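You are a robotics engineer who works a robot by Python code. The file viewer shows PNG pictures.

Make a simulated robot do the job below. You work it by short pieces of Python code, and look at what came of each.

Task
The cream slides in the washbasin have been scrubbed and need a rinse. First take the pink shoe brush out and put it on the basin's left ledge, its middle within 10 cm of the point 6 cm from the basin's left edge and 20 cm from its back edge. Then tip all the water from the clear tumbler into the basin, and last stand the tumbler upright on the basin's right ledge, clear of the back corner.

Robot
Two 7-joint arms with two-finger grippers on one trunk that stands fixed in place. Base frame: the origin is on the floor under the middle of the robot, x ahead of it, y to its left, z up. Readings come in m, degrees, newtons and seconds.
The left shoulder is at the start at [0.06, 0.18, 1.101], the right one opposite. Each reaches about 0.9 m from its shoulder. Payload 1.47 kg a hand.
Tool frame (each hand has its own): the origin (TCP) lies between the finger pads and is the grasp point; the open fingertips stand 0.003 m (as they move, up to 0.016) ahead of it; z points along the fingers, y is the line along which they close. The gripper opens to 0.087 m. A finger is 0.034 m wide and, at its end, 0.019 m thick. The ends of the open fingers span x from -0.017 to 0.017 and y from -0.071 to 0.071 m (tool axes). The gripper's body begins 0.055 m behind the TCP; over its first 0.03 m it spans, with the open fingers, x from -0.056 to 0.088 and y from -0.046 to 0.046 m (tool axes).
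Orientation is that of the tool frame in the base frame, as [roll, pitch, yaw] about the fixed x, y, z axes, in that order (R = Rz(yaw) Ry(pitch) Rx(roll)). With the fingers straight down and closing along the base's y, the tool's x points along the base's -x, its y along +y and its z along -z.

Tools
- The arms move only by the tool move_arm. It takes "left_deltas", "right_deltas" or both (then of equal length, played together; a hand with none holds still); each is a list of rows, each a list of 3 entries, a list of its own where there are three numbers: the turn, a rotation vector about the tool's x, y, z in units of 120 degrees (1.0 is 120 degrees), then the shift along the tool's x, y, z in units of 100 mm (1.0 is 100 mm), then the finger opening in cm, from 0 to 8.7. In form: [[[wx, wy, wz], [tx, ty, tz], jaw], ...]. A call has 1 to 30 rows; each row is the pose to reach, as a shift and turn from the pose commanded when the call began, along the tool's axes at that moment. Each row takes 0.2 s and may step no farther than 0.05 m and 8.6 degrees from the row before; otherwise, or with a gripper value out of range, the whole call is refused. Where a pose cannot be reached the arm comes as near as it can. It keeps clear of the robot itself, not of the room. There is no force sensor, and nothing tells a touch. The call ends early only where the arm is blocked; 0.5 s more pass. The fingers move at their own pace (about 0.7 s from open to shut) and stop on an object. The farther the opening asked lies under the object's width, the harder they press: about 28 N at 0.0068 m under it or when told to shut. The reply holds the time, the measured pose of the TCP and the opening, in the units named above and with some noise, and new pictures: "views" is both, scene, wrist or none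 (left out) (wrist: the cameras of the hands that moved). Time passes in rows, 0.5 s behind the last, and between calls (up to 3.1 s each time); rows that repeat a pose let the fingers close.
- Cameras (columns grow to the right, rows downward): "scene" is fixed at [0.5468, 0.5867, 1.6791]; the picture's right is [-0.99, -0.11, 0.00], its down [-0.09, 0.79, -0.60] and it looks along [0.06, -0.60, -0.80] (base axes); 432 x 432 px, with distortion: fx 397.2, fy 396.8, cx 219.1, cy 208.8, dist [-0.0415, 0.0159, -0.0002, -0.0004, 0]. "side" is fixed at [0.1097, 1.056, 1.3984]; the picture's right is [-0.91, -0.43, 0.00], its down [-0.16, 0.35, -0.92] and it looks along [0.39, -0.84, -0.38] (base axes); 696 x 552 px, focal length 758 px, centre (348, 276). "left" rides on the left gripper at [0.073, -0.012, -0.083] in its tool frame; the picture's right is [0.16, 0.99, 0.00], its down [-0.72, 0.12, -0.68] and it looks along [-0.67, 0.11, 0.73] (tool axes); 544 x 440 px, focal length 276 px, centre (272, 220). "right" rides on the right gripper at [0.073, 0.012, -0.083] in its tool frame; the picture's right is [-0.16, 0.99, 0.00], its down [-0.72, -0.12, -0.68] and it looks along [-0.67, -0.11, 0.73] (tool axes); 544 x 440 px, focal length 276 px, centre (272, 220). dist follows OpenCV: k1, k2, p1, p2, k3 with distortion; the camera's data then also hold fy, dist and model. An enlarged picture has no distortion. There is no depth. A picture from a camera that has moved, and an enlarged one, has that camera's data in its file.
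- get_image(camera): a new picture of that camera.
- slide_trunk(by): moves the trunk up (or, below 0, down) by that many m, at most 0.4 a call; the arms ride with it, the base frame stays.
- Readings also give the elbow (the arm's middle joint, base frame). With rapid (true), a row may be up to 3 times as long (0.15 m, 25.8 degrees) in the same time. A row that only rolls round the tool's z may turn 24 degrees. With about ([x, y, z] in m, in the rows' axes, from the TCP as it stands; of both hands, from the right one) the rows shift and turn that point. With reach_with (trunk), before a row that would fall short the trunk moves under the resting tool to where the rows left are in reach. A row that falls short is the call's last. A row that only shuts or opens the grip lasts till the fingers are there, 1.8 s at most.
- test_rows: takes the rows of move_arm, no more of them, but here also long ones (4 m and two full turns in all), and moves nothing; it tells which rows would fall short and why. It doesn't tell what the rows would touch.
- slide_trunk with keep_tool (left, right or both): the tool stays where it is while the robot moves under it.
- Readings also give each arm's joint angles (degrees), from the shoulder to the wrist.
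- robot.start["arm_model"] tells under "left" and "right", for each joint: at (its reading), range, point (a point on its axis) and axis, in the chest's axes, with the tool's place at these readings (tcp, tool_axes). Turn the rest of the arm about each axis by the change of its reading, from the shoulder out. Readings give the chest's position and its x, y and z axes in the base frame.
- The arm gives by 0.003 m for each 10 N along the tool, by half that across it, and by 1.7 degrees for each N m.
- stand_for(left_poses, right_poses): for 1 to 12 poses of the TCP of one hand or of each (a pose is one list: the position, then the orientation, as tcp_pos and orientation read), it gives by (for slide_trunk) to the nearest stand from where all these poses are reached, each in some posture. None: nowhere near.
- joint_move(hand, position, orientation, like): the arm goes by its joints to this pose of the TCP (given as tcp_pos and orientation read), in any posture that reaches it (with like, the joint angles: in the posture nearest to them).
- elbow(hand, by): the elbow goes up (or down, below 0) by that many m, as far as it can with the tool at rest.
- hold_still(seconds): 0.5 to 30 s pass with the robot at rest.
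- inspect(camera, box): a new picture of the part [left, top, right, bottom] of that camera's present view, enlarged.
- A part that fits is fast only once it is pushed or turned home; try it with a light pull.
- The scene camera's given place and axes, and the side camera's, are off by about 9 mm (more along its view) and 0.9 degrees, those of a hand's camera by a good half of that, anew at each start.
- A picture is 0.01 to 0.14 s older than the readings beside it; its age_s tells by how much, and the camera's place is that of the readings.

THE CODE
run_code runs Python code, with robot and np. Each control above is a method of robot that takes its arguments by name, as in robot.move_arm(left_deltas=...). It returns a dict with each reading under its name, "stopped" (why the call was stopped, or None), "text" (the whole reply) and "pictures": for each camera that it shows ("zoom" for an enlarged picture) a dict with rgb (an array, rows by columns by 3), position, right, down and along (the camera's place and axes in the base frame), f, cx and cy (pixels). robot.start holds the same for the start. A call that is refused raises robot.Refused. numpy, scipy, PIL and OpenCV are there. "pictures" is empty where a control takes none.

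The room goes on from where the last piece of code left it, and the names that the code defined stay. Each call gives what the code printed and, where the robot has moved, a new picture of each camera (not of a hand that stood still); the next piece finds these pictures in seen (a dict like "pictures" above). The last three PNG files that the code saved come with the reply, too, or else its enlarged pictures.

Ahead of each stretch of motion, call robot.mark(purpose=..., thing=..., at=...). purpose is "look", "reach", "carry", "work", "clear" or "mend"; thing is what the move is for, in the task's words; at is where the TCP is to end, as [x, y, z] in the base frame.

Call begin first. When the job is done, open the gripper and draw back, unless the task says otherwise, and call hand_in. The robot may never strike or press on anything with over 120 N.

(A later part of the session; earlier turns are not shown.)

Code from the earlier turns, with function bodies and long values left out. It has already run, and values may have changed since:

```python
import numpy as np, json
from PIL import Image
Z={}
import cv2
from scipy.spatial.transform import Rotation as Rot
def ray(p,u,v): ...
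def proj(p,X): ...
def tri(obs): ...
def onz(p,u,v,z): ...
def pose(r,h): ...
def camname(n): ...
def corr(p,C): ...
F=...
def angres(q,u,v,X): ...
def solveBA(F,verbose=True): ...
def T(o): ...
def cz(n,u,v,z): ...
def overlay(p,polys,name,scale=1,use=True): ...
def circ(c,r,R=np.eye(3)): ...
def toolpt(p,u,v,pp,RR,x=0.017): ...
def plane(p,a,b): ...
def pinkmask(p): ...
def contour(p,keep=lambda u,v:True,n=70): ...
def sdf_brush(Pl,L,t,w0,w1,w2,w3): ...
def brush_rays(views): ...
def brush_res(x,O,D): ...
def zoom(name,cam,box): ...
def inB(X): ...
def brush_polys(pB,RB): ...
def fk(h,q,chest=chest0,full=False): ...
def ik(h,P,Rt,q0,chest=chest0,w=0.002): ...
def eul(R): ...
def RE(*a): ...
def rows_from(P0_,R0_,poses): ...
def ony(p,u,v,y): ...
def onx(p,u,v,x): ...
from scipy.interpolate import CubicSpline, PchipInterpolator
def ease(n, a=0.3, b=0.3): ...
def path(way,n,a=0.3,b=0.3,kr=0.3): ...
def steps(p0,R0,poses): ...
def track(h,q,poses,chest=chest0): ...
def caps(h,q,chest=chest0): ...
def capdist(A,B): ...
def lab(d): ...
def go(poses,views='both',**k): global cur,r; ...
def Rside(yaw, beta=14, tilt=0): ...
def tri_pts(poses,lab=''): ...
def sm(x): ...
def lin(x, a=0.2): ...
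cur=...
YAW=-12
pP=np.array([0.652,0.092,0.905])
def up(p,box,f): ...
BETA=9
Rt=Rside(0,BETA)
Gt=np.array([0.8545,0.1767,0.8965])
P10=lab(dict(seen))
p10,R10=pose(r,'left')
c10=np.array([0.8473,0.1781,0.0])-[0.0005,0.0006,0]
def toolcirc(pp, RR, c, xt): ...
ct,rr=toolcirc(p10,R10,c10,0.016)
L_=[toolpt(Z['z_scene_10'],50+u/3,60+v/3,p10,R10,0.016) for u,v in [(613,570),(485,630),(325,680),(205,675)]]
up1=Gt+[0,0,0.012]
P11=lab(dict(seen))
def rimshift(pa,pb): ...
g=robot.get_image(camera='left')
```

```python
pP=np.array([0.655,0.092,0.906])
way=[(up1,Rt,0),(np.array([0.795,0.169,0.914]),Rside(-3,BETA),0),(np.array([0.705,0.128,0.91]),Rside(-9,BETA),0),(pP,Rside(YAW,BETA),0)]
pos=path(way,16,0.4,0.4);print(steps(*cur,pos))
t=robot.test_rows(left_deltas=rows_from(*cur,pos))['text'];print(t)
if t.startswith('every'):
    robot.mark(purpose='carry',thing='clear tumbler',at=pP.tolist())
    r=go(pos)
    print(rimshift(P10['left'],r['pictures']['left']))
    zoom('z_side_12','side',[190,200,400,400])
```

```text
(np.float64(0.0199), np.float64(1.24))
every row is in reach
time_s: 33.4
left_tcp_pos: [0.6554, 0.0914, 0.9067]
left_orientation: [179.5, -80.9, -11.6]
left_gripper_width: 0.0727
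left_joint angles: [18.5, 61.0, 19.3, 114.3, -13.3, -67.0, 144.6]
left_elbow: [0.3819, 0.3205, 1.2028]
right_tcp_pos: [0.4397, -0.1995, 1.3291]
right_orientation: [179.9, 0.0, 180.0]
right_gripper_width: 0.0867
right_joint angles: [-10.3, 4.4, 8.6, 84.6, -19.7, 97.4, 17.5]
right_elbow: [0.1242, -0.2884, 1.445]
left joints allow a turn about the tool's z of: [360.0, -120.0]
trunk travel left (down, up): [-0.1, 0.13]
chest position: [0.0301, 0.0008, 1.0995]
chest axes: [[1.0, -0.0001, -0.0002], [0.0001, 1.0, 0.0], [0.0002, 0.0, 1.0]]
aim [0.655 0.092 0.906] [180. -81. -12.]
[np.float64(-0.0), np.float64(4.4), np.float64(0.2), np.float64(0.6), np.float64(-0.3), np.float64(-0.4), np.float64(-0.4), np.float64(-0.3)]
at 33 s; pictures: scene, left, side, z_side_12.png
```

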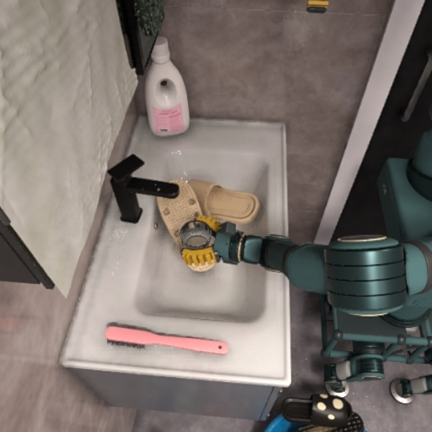

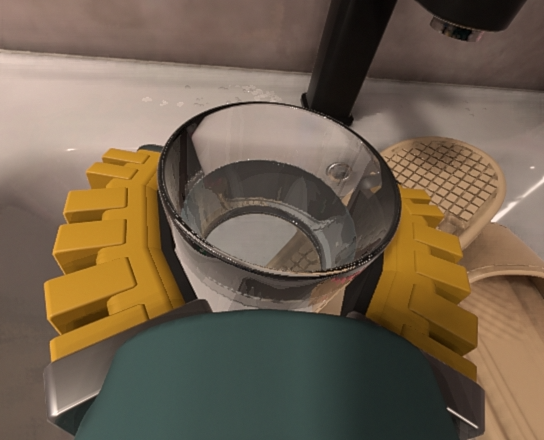

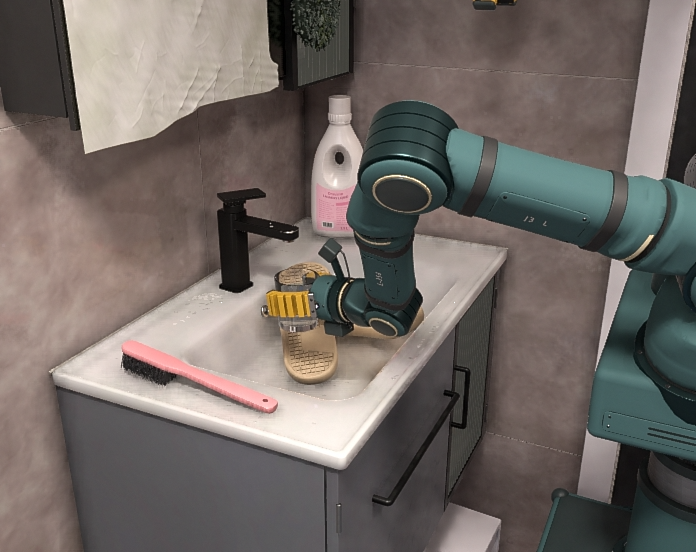

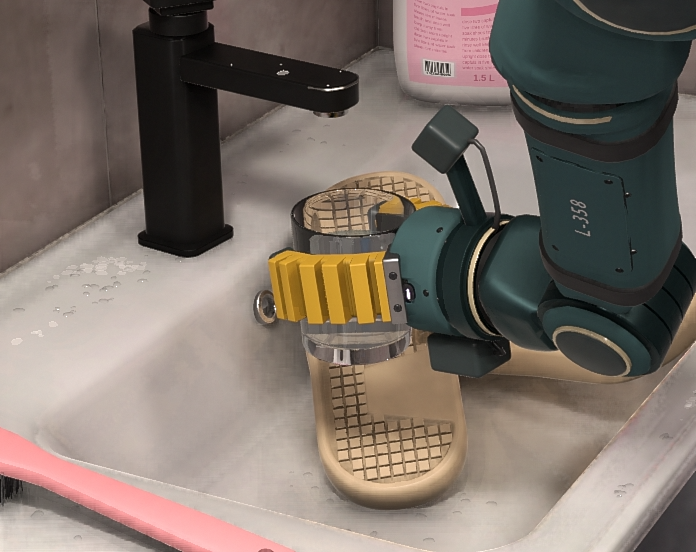

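```python
R0p=Rside(YAW,BETA)
def Rroll(R,phi): return R@Rot.from_rotvec([0,0,np.radians(phi)]).as_matrix()
phis=PchipInterpolator([0,1,5,7,21,26,27],[0,4,32,42,95,123,125])(np.arange(1,28))
def pourP(phi): return pP+np.array([np.interp(phi,[0,40,125],[0,0.002,0.004]),PchipInterpolator([0,40,90,125],[0,-0.004,-0.022,-0.032])(phi),PchipInterpolator([0,40,90,125],[0,-0.006,-0.002,0.004])(phi)])
pos=[(pourP(f),Rroll(R0p,f),0) for f in phis];pos+=[pos[-1]]*3
print(steps(*cur,pos))
t=robot.test_rows(left_deltas=rows_from(*cur,pos))['text'];print(t)
if t.startswith('every'):
    robot.mark(purpose='work',thing='water from the clear tumbler',at=pos[-1][0].tolist())
    r=go(pos)
    zoom('z_side_13','side',[220,220,420,410]);zoom('z_scene_13','scene',[120,160,290,330])
```

```text
(np.float64(0.0022), np.float64(7.76))
every row is in reach
time_s: 39.5
left_tcp_pos: [0.6589, 0.0608, 0.9102]
left_orientation: [-100.8, 34.4, -108.0]
left_gripper_width: 0.0727
left_joint angles: [-21.2, 63.2, -21.0, 112.8, -0.8, -71.5, 54.2]
left_elbow: [0.3826, 0.1228, 1.2636]
right_tcp_pos: [0.4395, -0.1995, 1.3292]
right_orientation: [179.9, 0.0, 180.0]
right_gripper_width: 0.0867
right_joint angles: [-10.3, 4.3, 8.6, 84.9, -19.7, 97.1, 17.5]
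right_elbow: [0.117, -0.2893, 1.4463]
left joints allow a turn about the tool's z of: [300.0, -240.0]
trunk travel left (down, up): [-0.1, 0.13]
chest position: [0.0304, 0.0001, 1.1014]
chest axes: [[1.0, 0.0, -0.0001], [0.0, 1.0, 0.0], [0.0001, 0.0, 1.0]]
aim [0.659 0.06  0.91 ] [-100.9432   34.5075 -108.2511]
at 40 s; pictures: scene, left, side, z_side_13.png, z_scene_13.png
```

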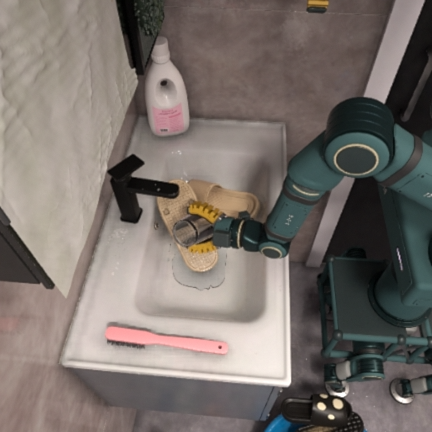

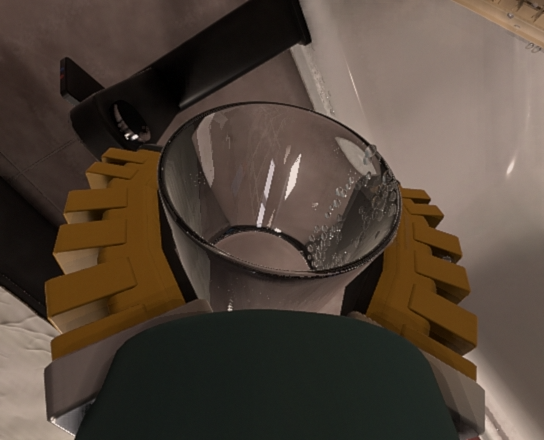

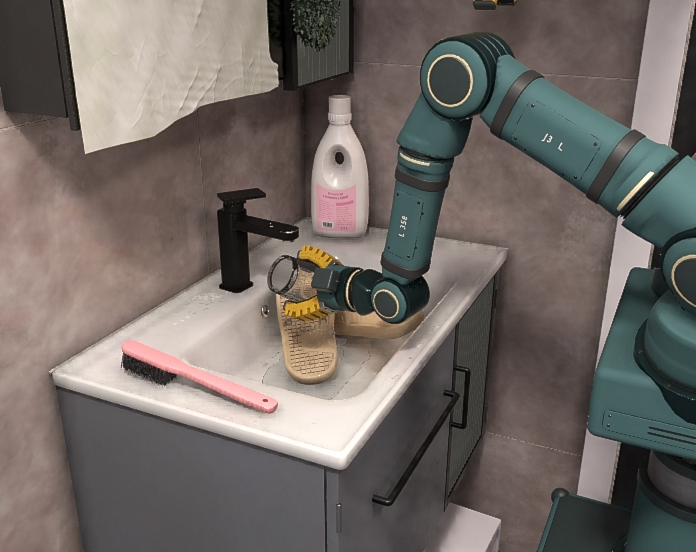

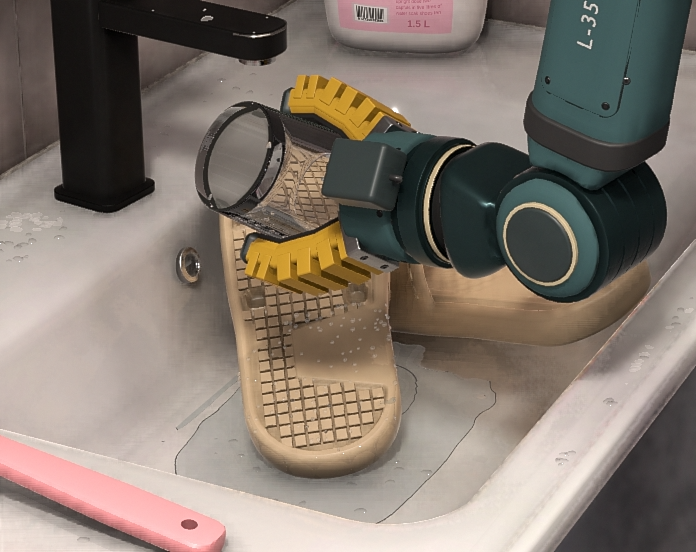

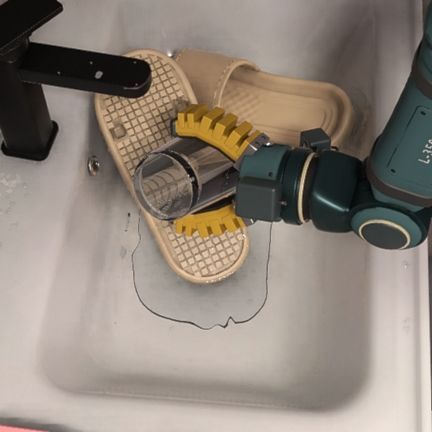

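```python
zoom('z_left_13','left',[150,85,420,310])
pS=np.array([0.59,-0.327,0.8958]);RS=Rside(-45,BETA)
ovS=pS+[0,0,0.012]
n=28;uu=ease(n,0.2,0.35)
ku=[0,0.2,0.42,0.7,0.9,1.0]
kp=np.array([cur[0],[0.635,0.02,0.925],[0.612,-0.075,0.937],[0.597,-0.225,0.932],[0.591,-0.308,0.919],ovS])
Pp=PchipInterpolator(ku,kp)(uu)
tt=np.arange(1,n+1)/n
ph=125*(1-lin(tt/(19/28),0.15));yw=YAW+(-45-YAW)*lin((uu-0.1)/0.85,0.3)
pos=[(p,Rroll(Rside(y,BETA),f),0) for p,y,f in zip(Pp,yw,ph)]
print(steps(*cur,pos))
Q=track('left',np.array(r['left_joint angles']),pos)
for (p,R,j),f,y,q in list(zip(pos,ph,yw,Q))[::3]: print(p,round(f),round(y),q.round(0),round(capdist(caps('left',q[:7]),caps('right',r['right_joint angles'])),3))
t=robot.test_rows(left_deltas=rows_from(*cur,pos))['text'];print(t)
if t.startswith('every') and steps(*cur,pos)[1]<8.6:
    robot.mark(purpose='carry',thing='clear tumbler',at=pS.tolist())
    r=go(pos)
    print(rimshift(P10['left'],r['pictures']['left']))
    zoom('z_side_14','side',[330,150,520,320]);zoom('z_scene_14','scene',[160,70,300,210])
```

```text
(np.float64(0.0255), np.float64(7.75))
[0.6582 0.0594 0.9105] 124 -12 [-21.  63. -21. 113.  -1. -71.  55.   0.] 0.188
[0.6478 0.0465 0.9173] 105 -12 [-17.  60. -14. 115.  -0. -72.  67.   0.] 0.208
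[0.6325 0.0135 0.9265] 82 -14 [-13.  59.  -4. 117.   1. -73.  82.   0.] 0.225
[ 0.6176 -0.0437  0.9354] 59 -19 [-10.  60.   6. 117.  -0. -71.  97.   0.] 0.229
[ 0.6073 -0.1109  0.9366] 35 -27 [ -7.  64.  16. 113.  -3. -67. 111.   0.] 0.228
[ 0.6002 -0.1861  0.9341] 12 -34 [ -6.  71.  26. 106.  -6. -61. 125.   0.] 0.226
[ 0.5949 -0.2522  0.9296] 0 -41 [ -7.  78.  31.  98.  -9. -54. 133.   0.] 0.221
[ 0.5913 -0.3028  0.9206] 0 -44 [-11.  82.  31.  90.  -9. -49. 133.   0.] 0.21
[ 0.5902 -0.3225  0.9117] 0 -45 [-13.  85.  31.  86.  -9. -48. 133.   0.] 0.207
[ 0.59   -0.327   0.9078] 0 -45 [-14.  86.  31.  85. -10. -48. 133.   0.] 0.207
every row is in reach
time_s: 46.1
left_tcp_pos: [0.5904, -0.328, 0.9071]
left_orientation: [-178.7, -80.9, -46.1]
left_gripper_width: 0.0725
left_joint angles: [-13.9, 85.3, 31.3, 85.1, -9.1, -48.2, 132.6]
left_elbow: [0.4085, 0.0788, 1.135]
right_tcp_pos: [0.4396, -0.1996, 1.3292]
right_orientation: [179.9, 0.0, 180.0]
right_gripper_width: 0.0867
right_joint angles: [-10.4, 4.5, 8.7, 84.3, -19.8, 97.6, 17.5]
right_elbow: [0.1258, -0.2887, 1.4416]
left joints allow a turn about the tool's z of: [220.0, -100.0]
trunk travel left (down, up): [-0.1, 0.13]
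chest position: [0.0296, -0.0003, 1.0992]
chest axes: [[1.0, 0.0, -0.0001], [0.0, 1.0, 0.0001], [0.0001, -0.0001, 1.0]]
aim [ 0.59   -0.327   0.9078] [-180.  -81.  -45.]
[np.float64(-0.0), np.float64(0.3), np.float64(0.2), np.float64(-3.9), np.float64(-1.5), np.float64(-2.6), np.float64(-2.2), np.float64(0.5)]
at 46 s; pictures: scene, left, side, z_left_13.png, z_side_14.png, z_scene_14.png
```

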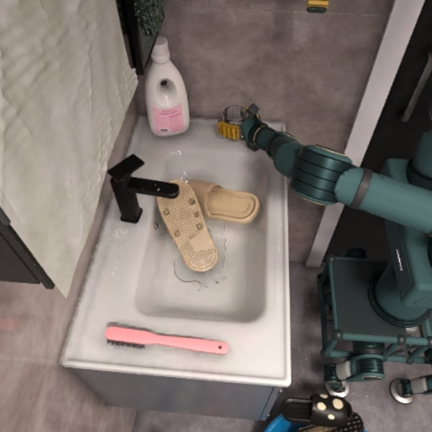

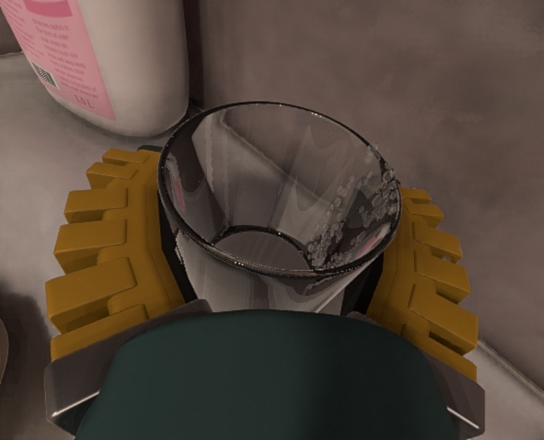

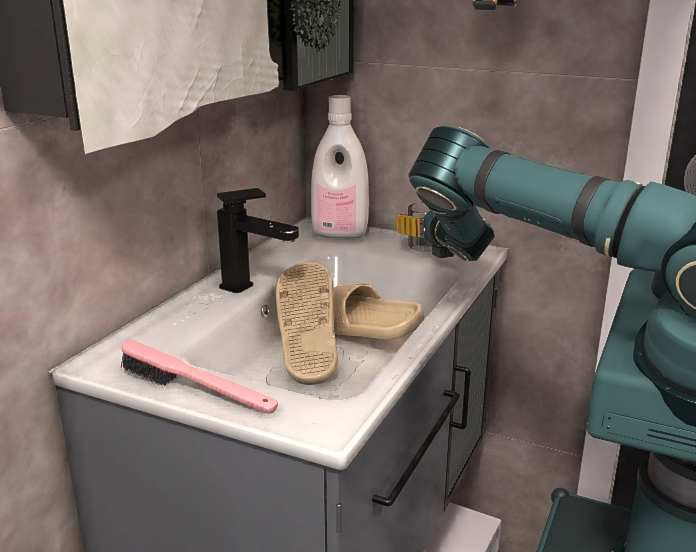

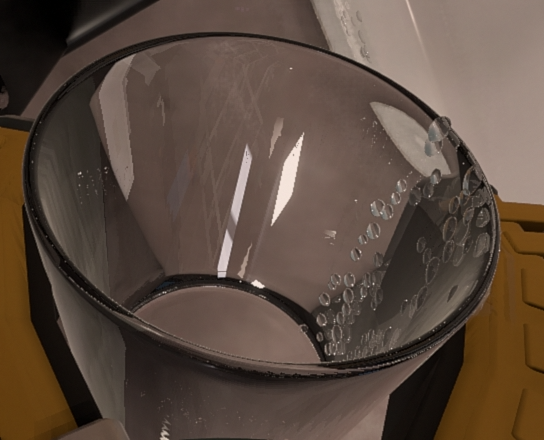

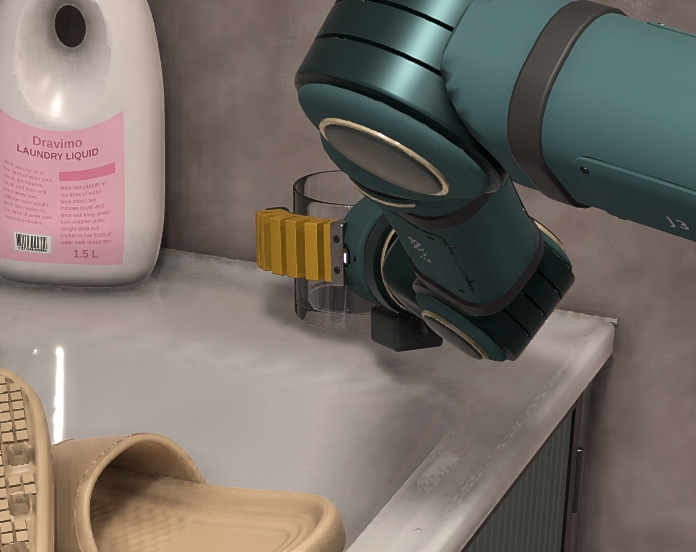

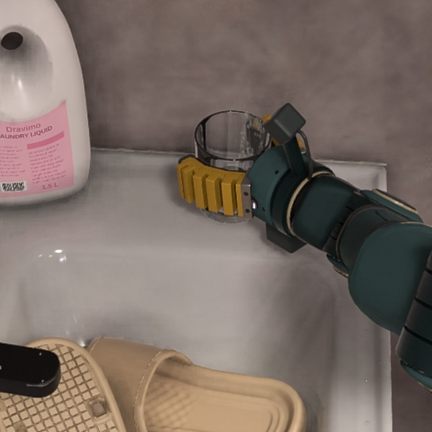

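```python
pS=np.array([0.59,-0.326,0.8954])
pos=path([(cur[0],RS,0),(pS,RS,0)],4,0.4,0.6)+[(pS,RS,0),(pS,RS,8.7)]
robot.mark(purpose='carry',thing='clear tumbler',at=pS.tolist())
r=go(pos)
zoom('z_side_15','side',[370,180,490,280]);zoom('z_scene_15','scene',[195,85,285,175])
```

```text
time_s: 47.8
left_tcp_pos: [0.5907, -0.3262, 0.8951]
left_orientation: [-179.5, -81.0, -45.4]
left_gripper_width: 0.0872
left_joint angles: [-13.4, 86.8, 31.2, 84.3, -10.6, -48.5, 133.1]
left_elbow: [0.4107, 0.0785, 1.123]
right_tcp_pos: [0.4394, -0.1994, 1.3292]
right_orientation: [179.9, 0.0, 180.0]
right_gripper_width: 0.0867
right_joint angles: [-10.4, 4.5, 8.7, 84.3, -19.8, 97.6, 17.5]
right_elbow: [0.1258, -0.2887, 1.4416]
left joints allow a turn about the tool's z of: [220.0, -100.0]
trunk travel left (down, up): [-0.1, 0.13]
chest position: [0.0295, -0.0002, 1.0992]
chest axes: [[1.0, 0.0, 0.0], [0.0, 1.0, 0.0], [0.0, 0.0, 1.0]]
aim [ 0.59   -0.326   0.8954] [-180.  -81.  -45.]
at 48 s; pictures: scene, left, side, z_side_15.png, z_scene_15.png
```

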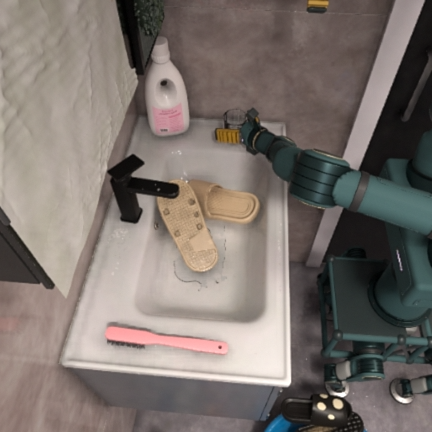

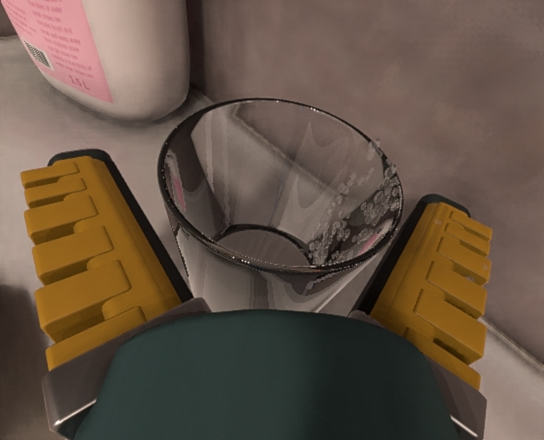

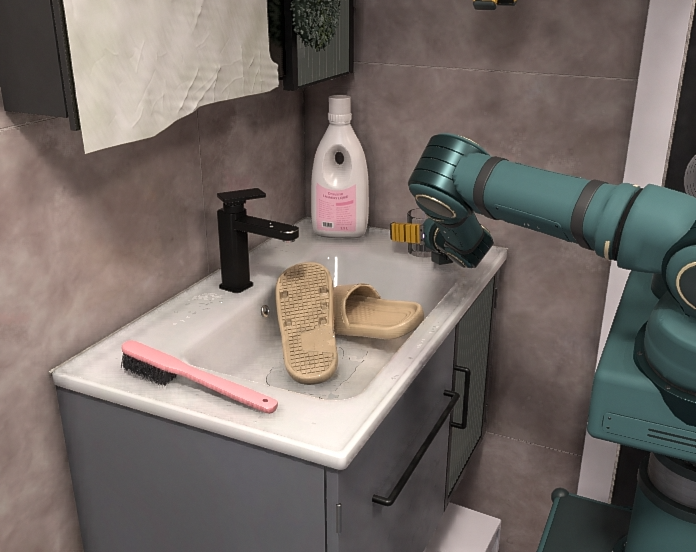

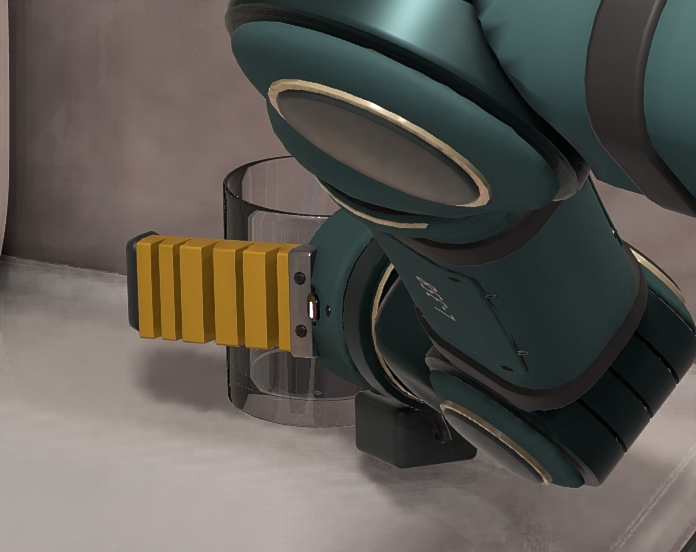

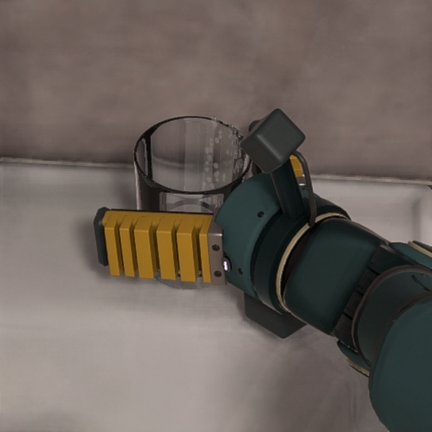

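```python
end=np.array([0.505,-0.225,0.975])
pos=path([(pS,RS,8.7),(pS+RS@np.array([0,0,-0.05])+[0,0,0.003],RS,8.7),(end,RS,8.7)],10,0.45,0.35)
Q=track('left',np.array(r['left_joint angles']),pos);print(steps(*cur,pos),Q[-1].round(0),capdist(caps('left',Q[-1,:7]),caps('right',r['right_joint angles'])))
t=robot.test_rows(left_deltas=rows_from(*cur,pos))['text'];print(t)
if t.startswith('every'):
    robot.mark(purpose='clear',thing='clear tumbler',at=end.tolist())
    r=go(pos)
    zoom('z_scene_16','scene',[130,60,310,240]);zoom('z_side_16','side',[40,230,440,470]);zoom('z_left_16','left',[150,40,400,260])
```

```text
(np.float64(0.0227), np.float64(0.0)) [ -5.  68.  34. 118.  -6. -62. 131.   0.] 0.20926125566030043
every row is in reach
time_s: 50.3
left_tcp_pos: [0.5047, -0.2245, 0.9746]
left_orientation: [-179.3, -81.1, -45.5]
left_gripper_width: 0.0868
left_joint angles: [-5.5, 67.7, 32.9, 118.6, -6.1, -62.4, 131.4]
left_elbow: [0.4064, 0.1686, 1.2216]
right_tcp_pos: [0.4394, -0.1993, 1.3293]
right_orientation: [179.9, 0.0, 180.0]
right_gripper_width: 0.0867
right_joint angles: [-10.3, 4.4, 8.6, 84.7, -19.7, 97.3, 17.5]
right_elbow: [0.1228, -0.2878, 1.4474]
left joints allow a turn about the tool's z of: [240.0, -110.0]
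trunk travel left (down, up): [-0.1, 0.13]
chest position: [0.0292, -0.0008, 1.0997]
chest axes: [[1.0, 0.0, 0.0], [0.0, 1.0, 0.0], [0.0, 0.0, 1.0]]
aim [ 0.505 -0.225  0.975] [180. -81. -45.]
at 50 s; pictures: scene, left, side, z_scene_16.png, z_side_16.png, z_left_16.png
```

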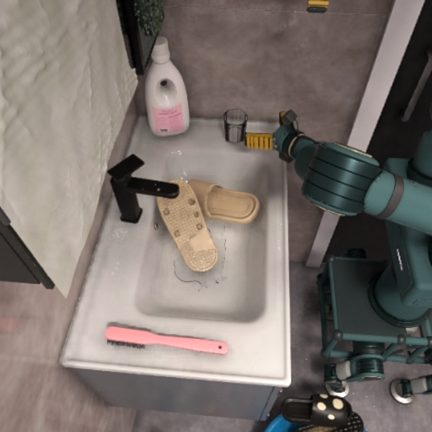

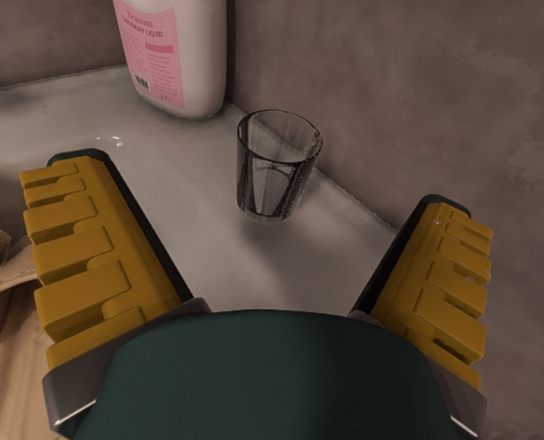

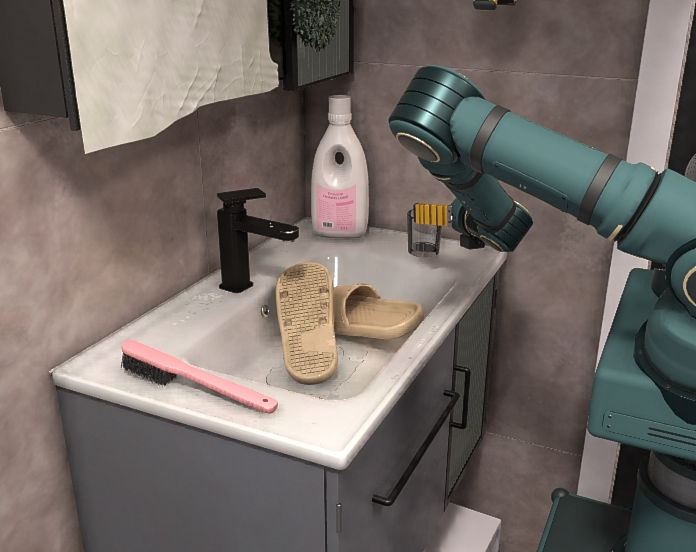

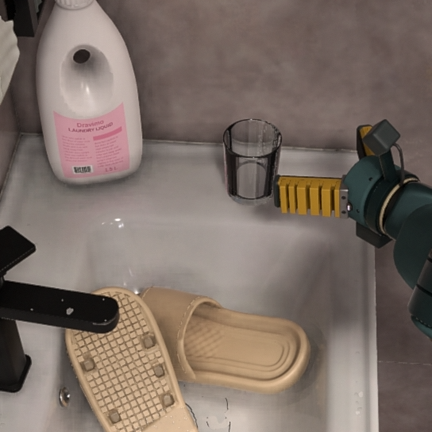

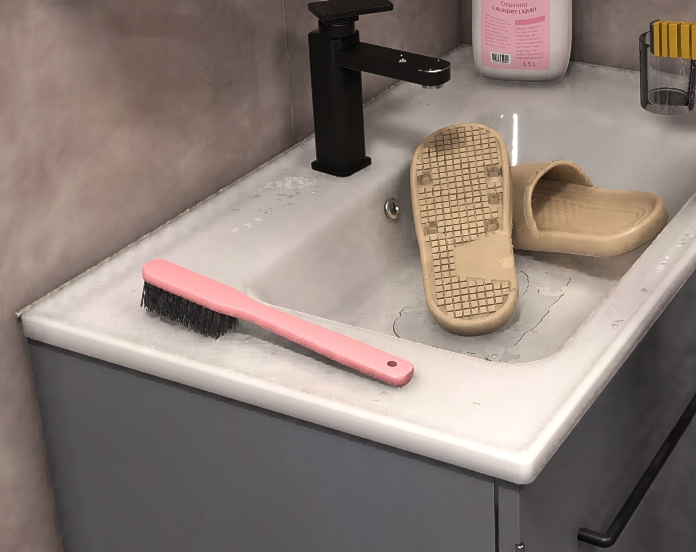

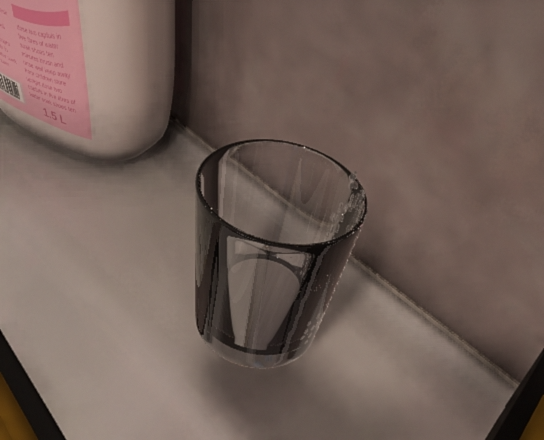

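```python
PF=lab(dict(seen))
a=T([(PF['side'],124,346),(PF['scene'],106,332)])[0];b=T([(PF['side'],276,404),(PF['scene'],229,348)])[0]
m=(a+b)/2;print('brush middle',m,'from the asked point',np.linalg.norm(m[:2]-[0.898-0.2,0.379-0.06]))
print('tumbler rim',T([(Z['z_scene_16'],252,137),(Z['z_left_16'],281,192)]))
zoom('z_side_sole_end','side',[270,230,440,365])
print('sole mark before/after',T(F['sA'])[0])
a=Z['z_side_brush']['rgb'];b=Z['z_side_sole_end']['rgb']
Image.fromarray(((a.astype(int)+b)//2).astype(np.uint8)).save('o1.png')
```

```text
brush middle [0.6833 0.3175 0.8691] from the asked point 0.014817728667628021
tumbler rim (array([ 0.5869, -0.3239,  0.9231]), array([0.0003, 0.0003]))
sole mark before/after [0.6836 0.0217 0.7943]
at 50 s; pictures: z_side_sole_end.png, o1.png
```

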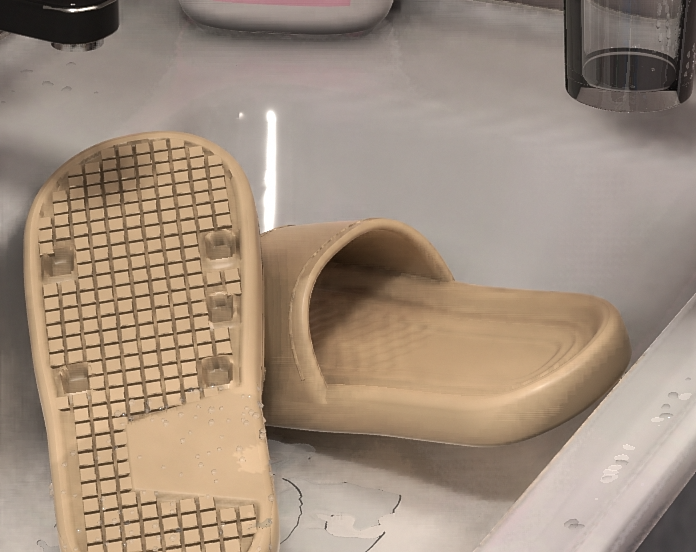

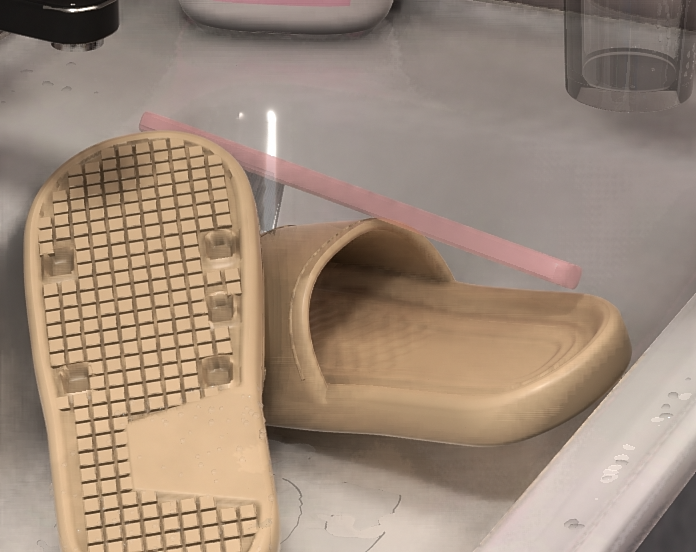

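Request:
hand_in()

```text
Handed in.
```

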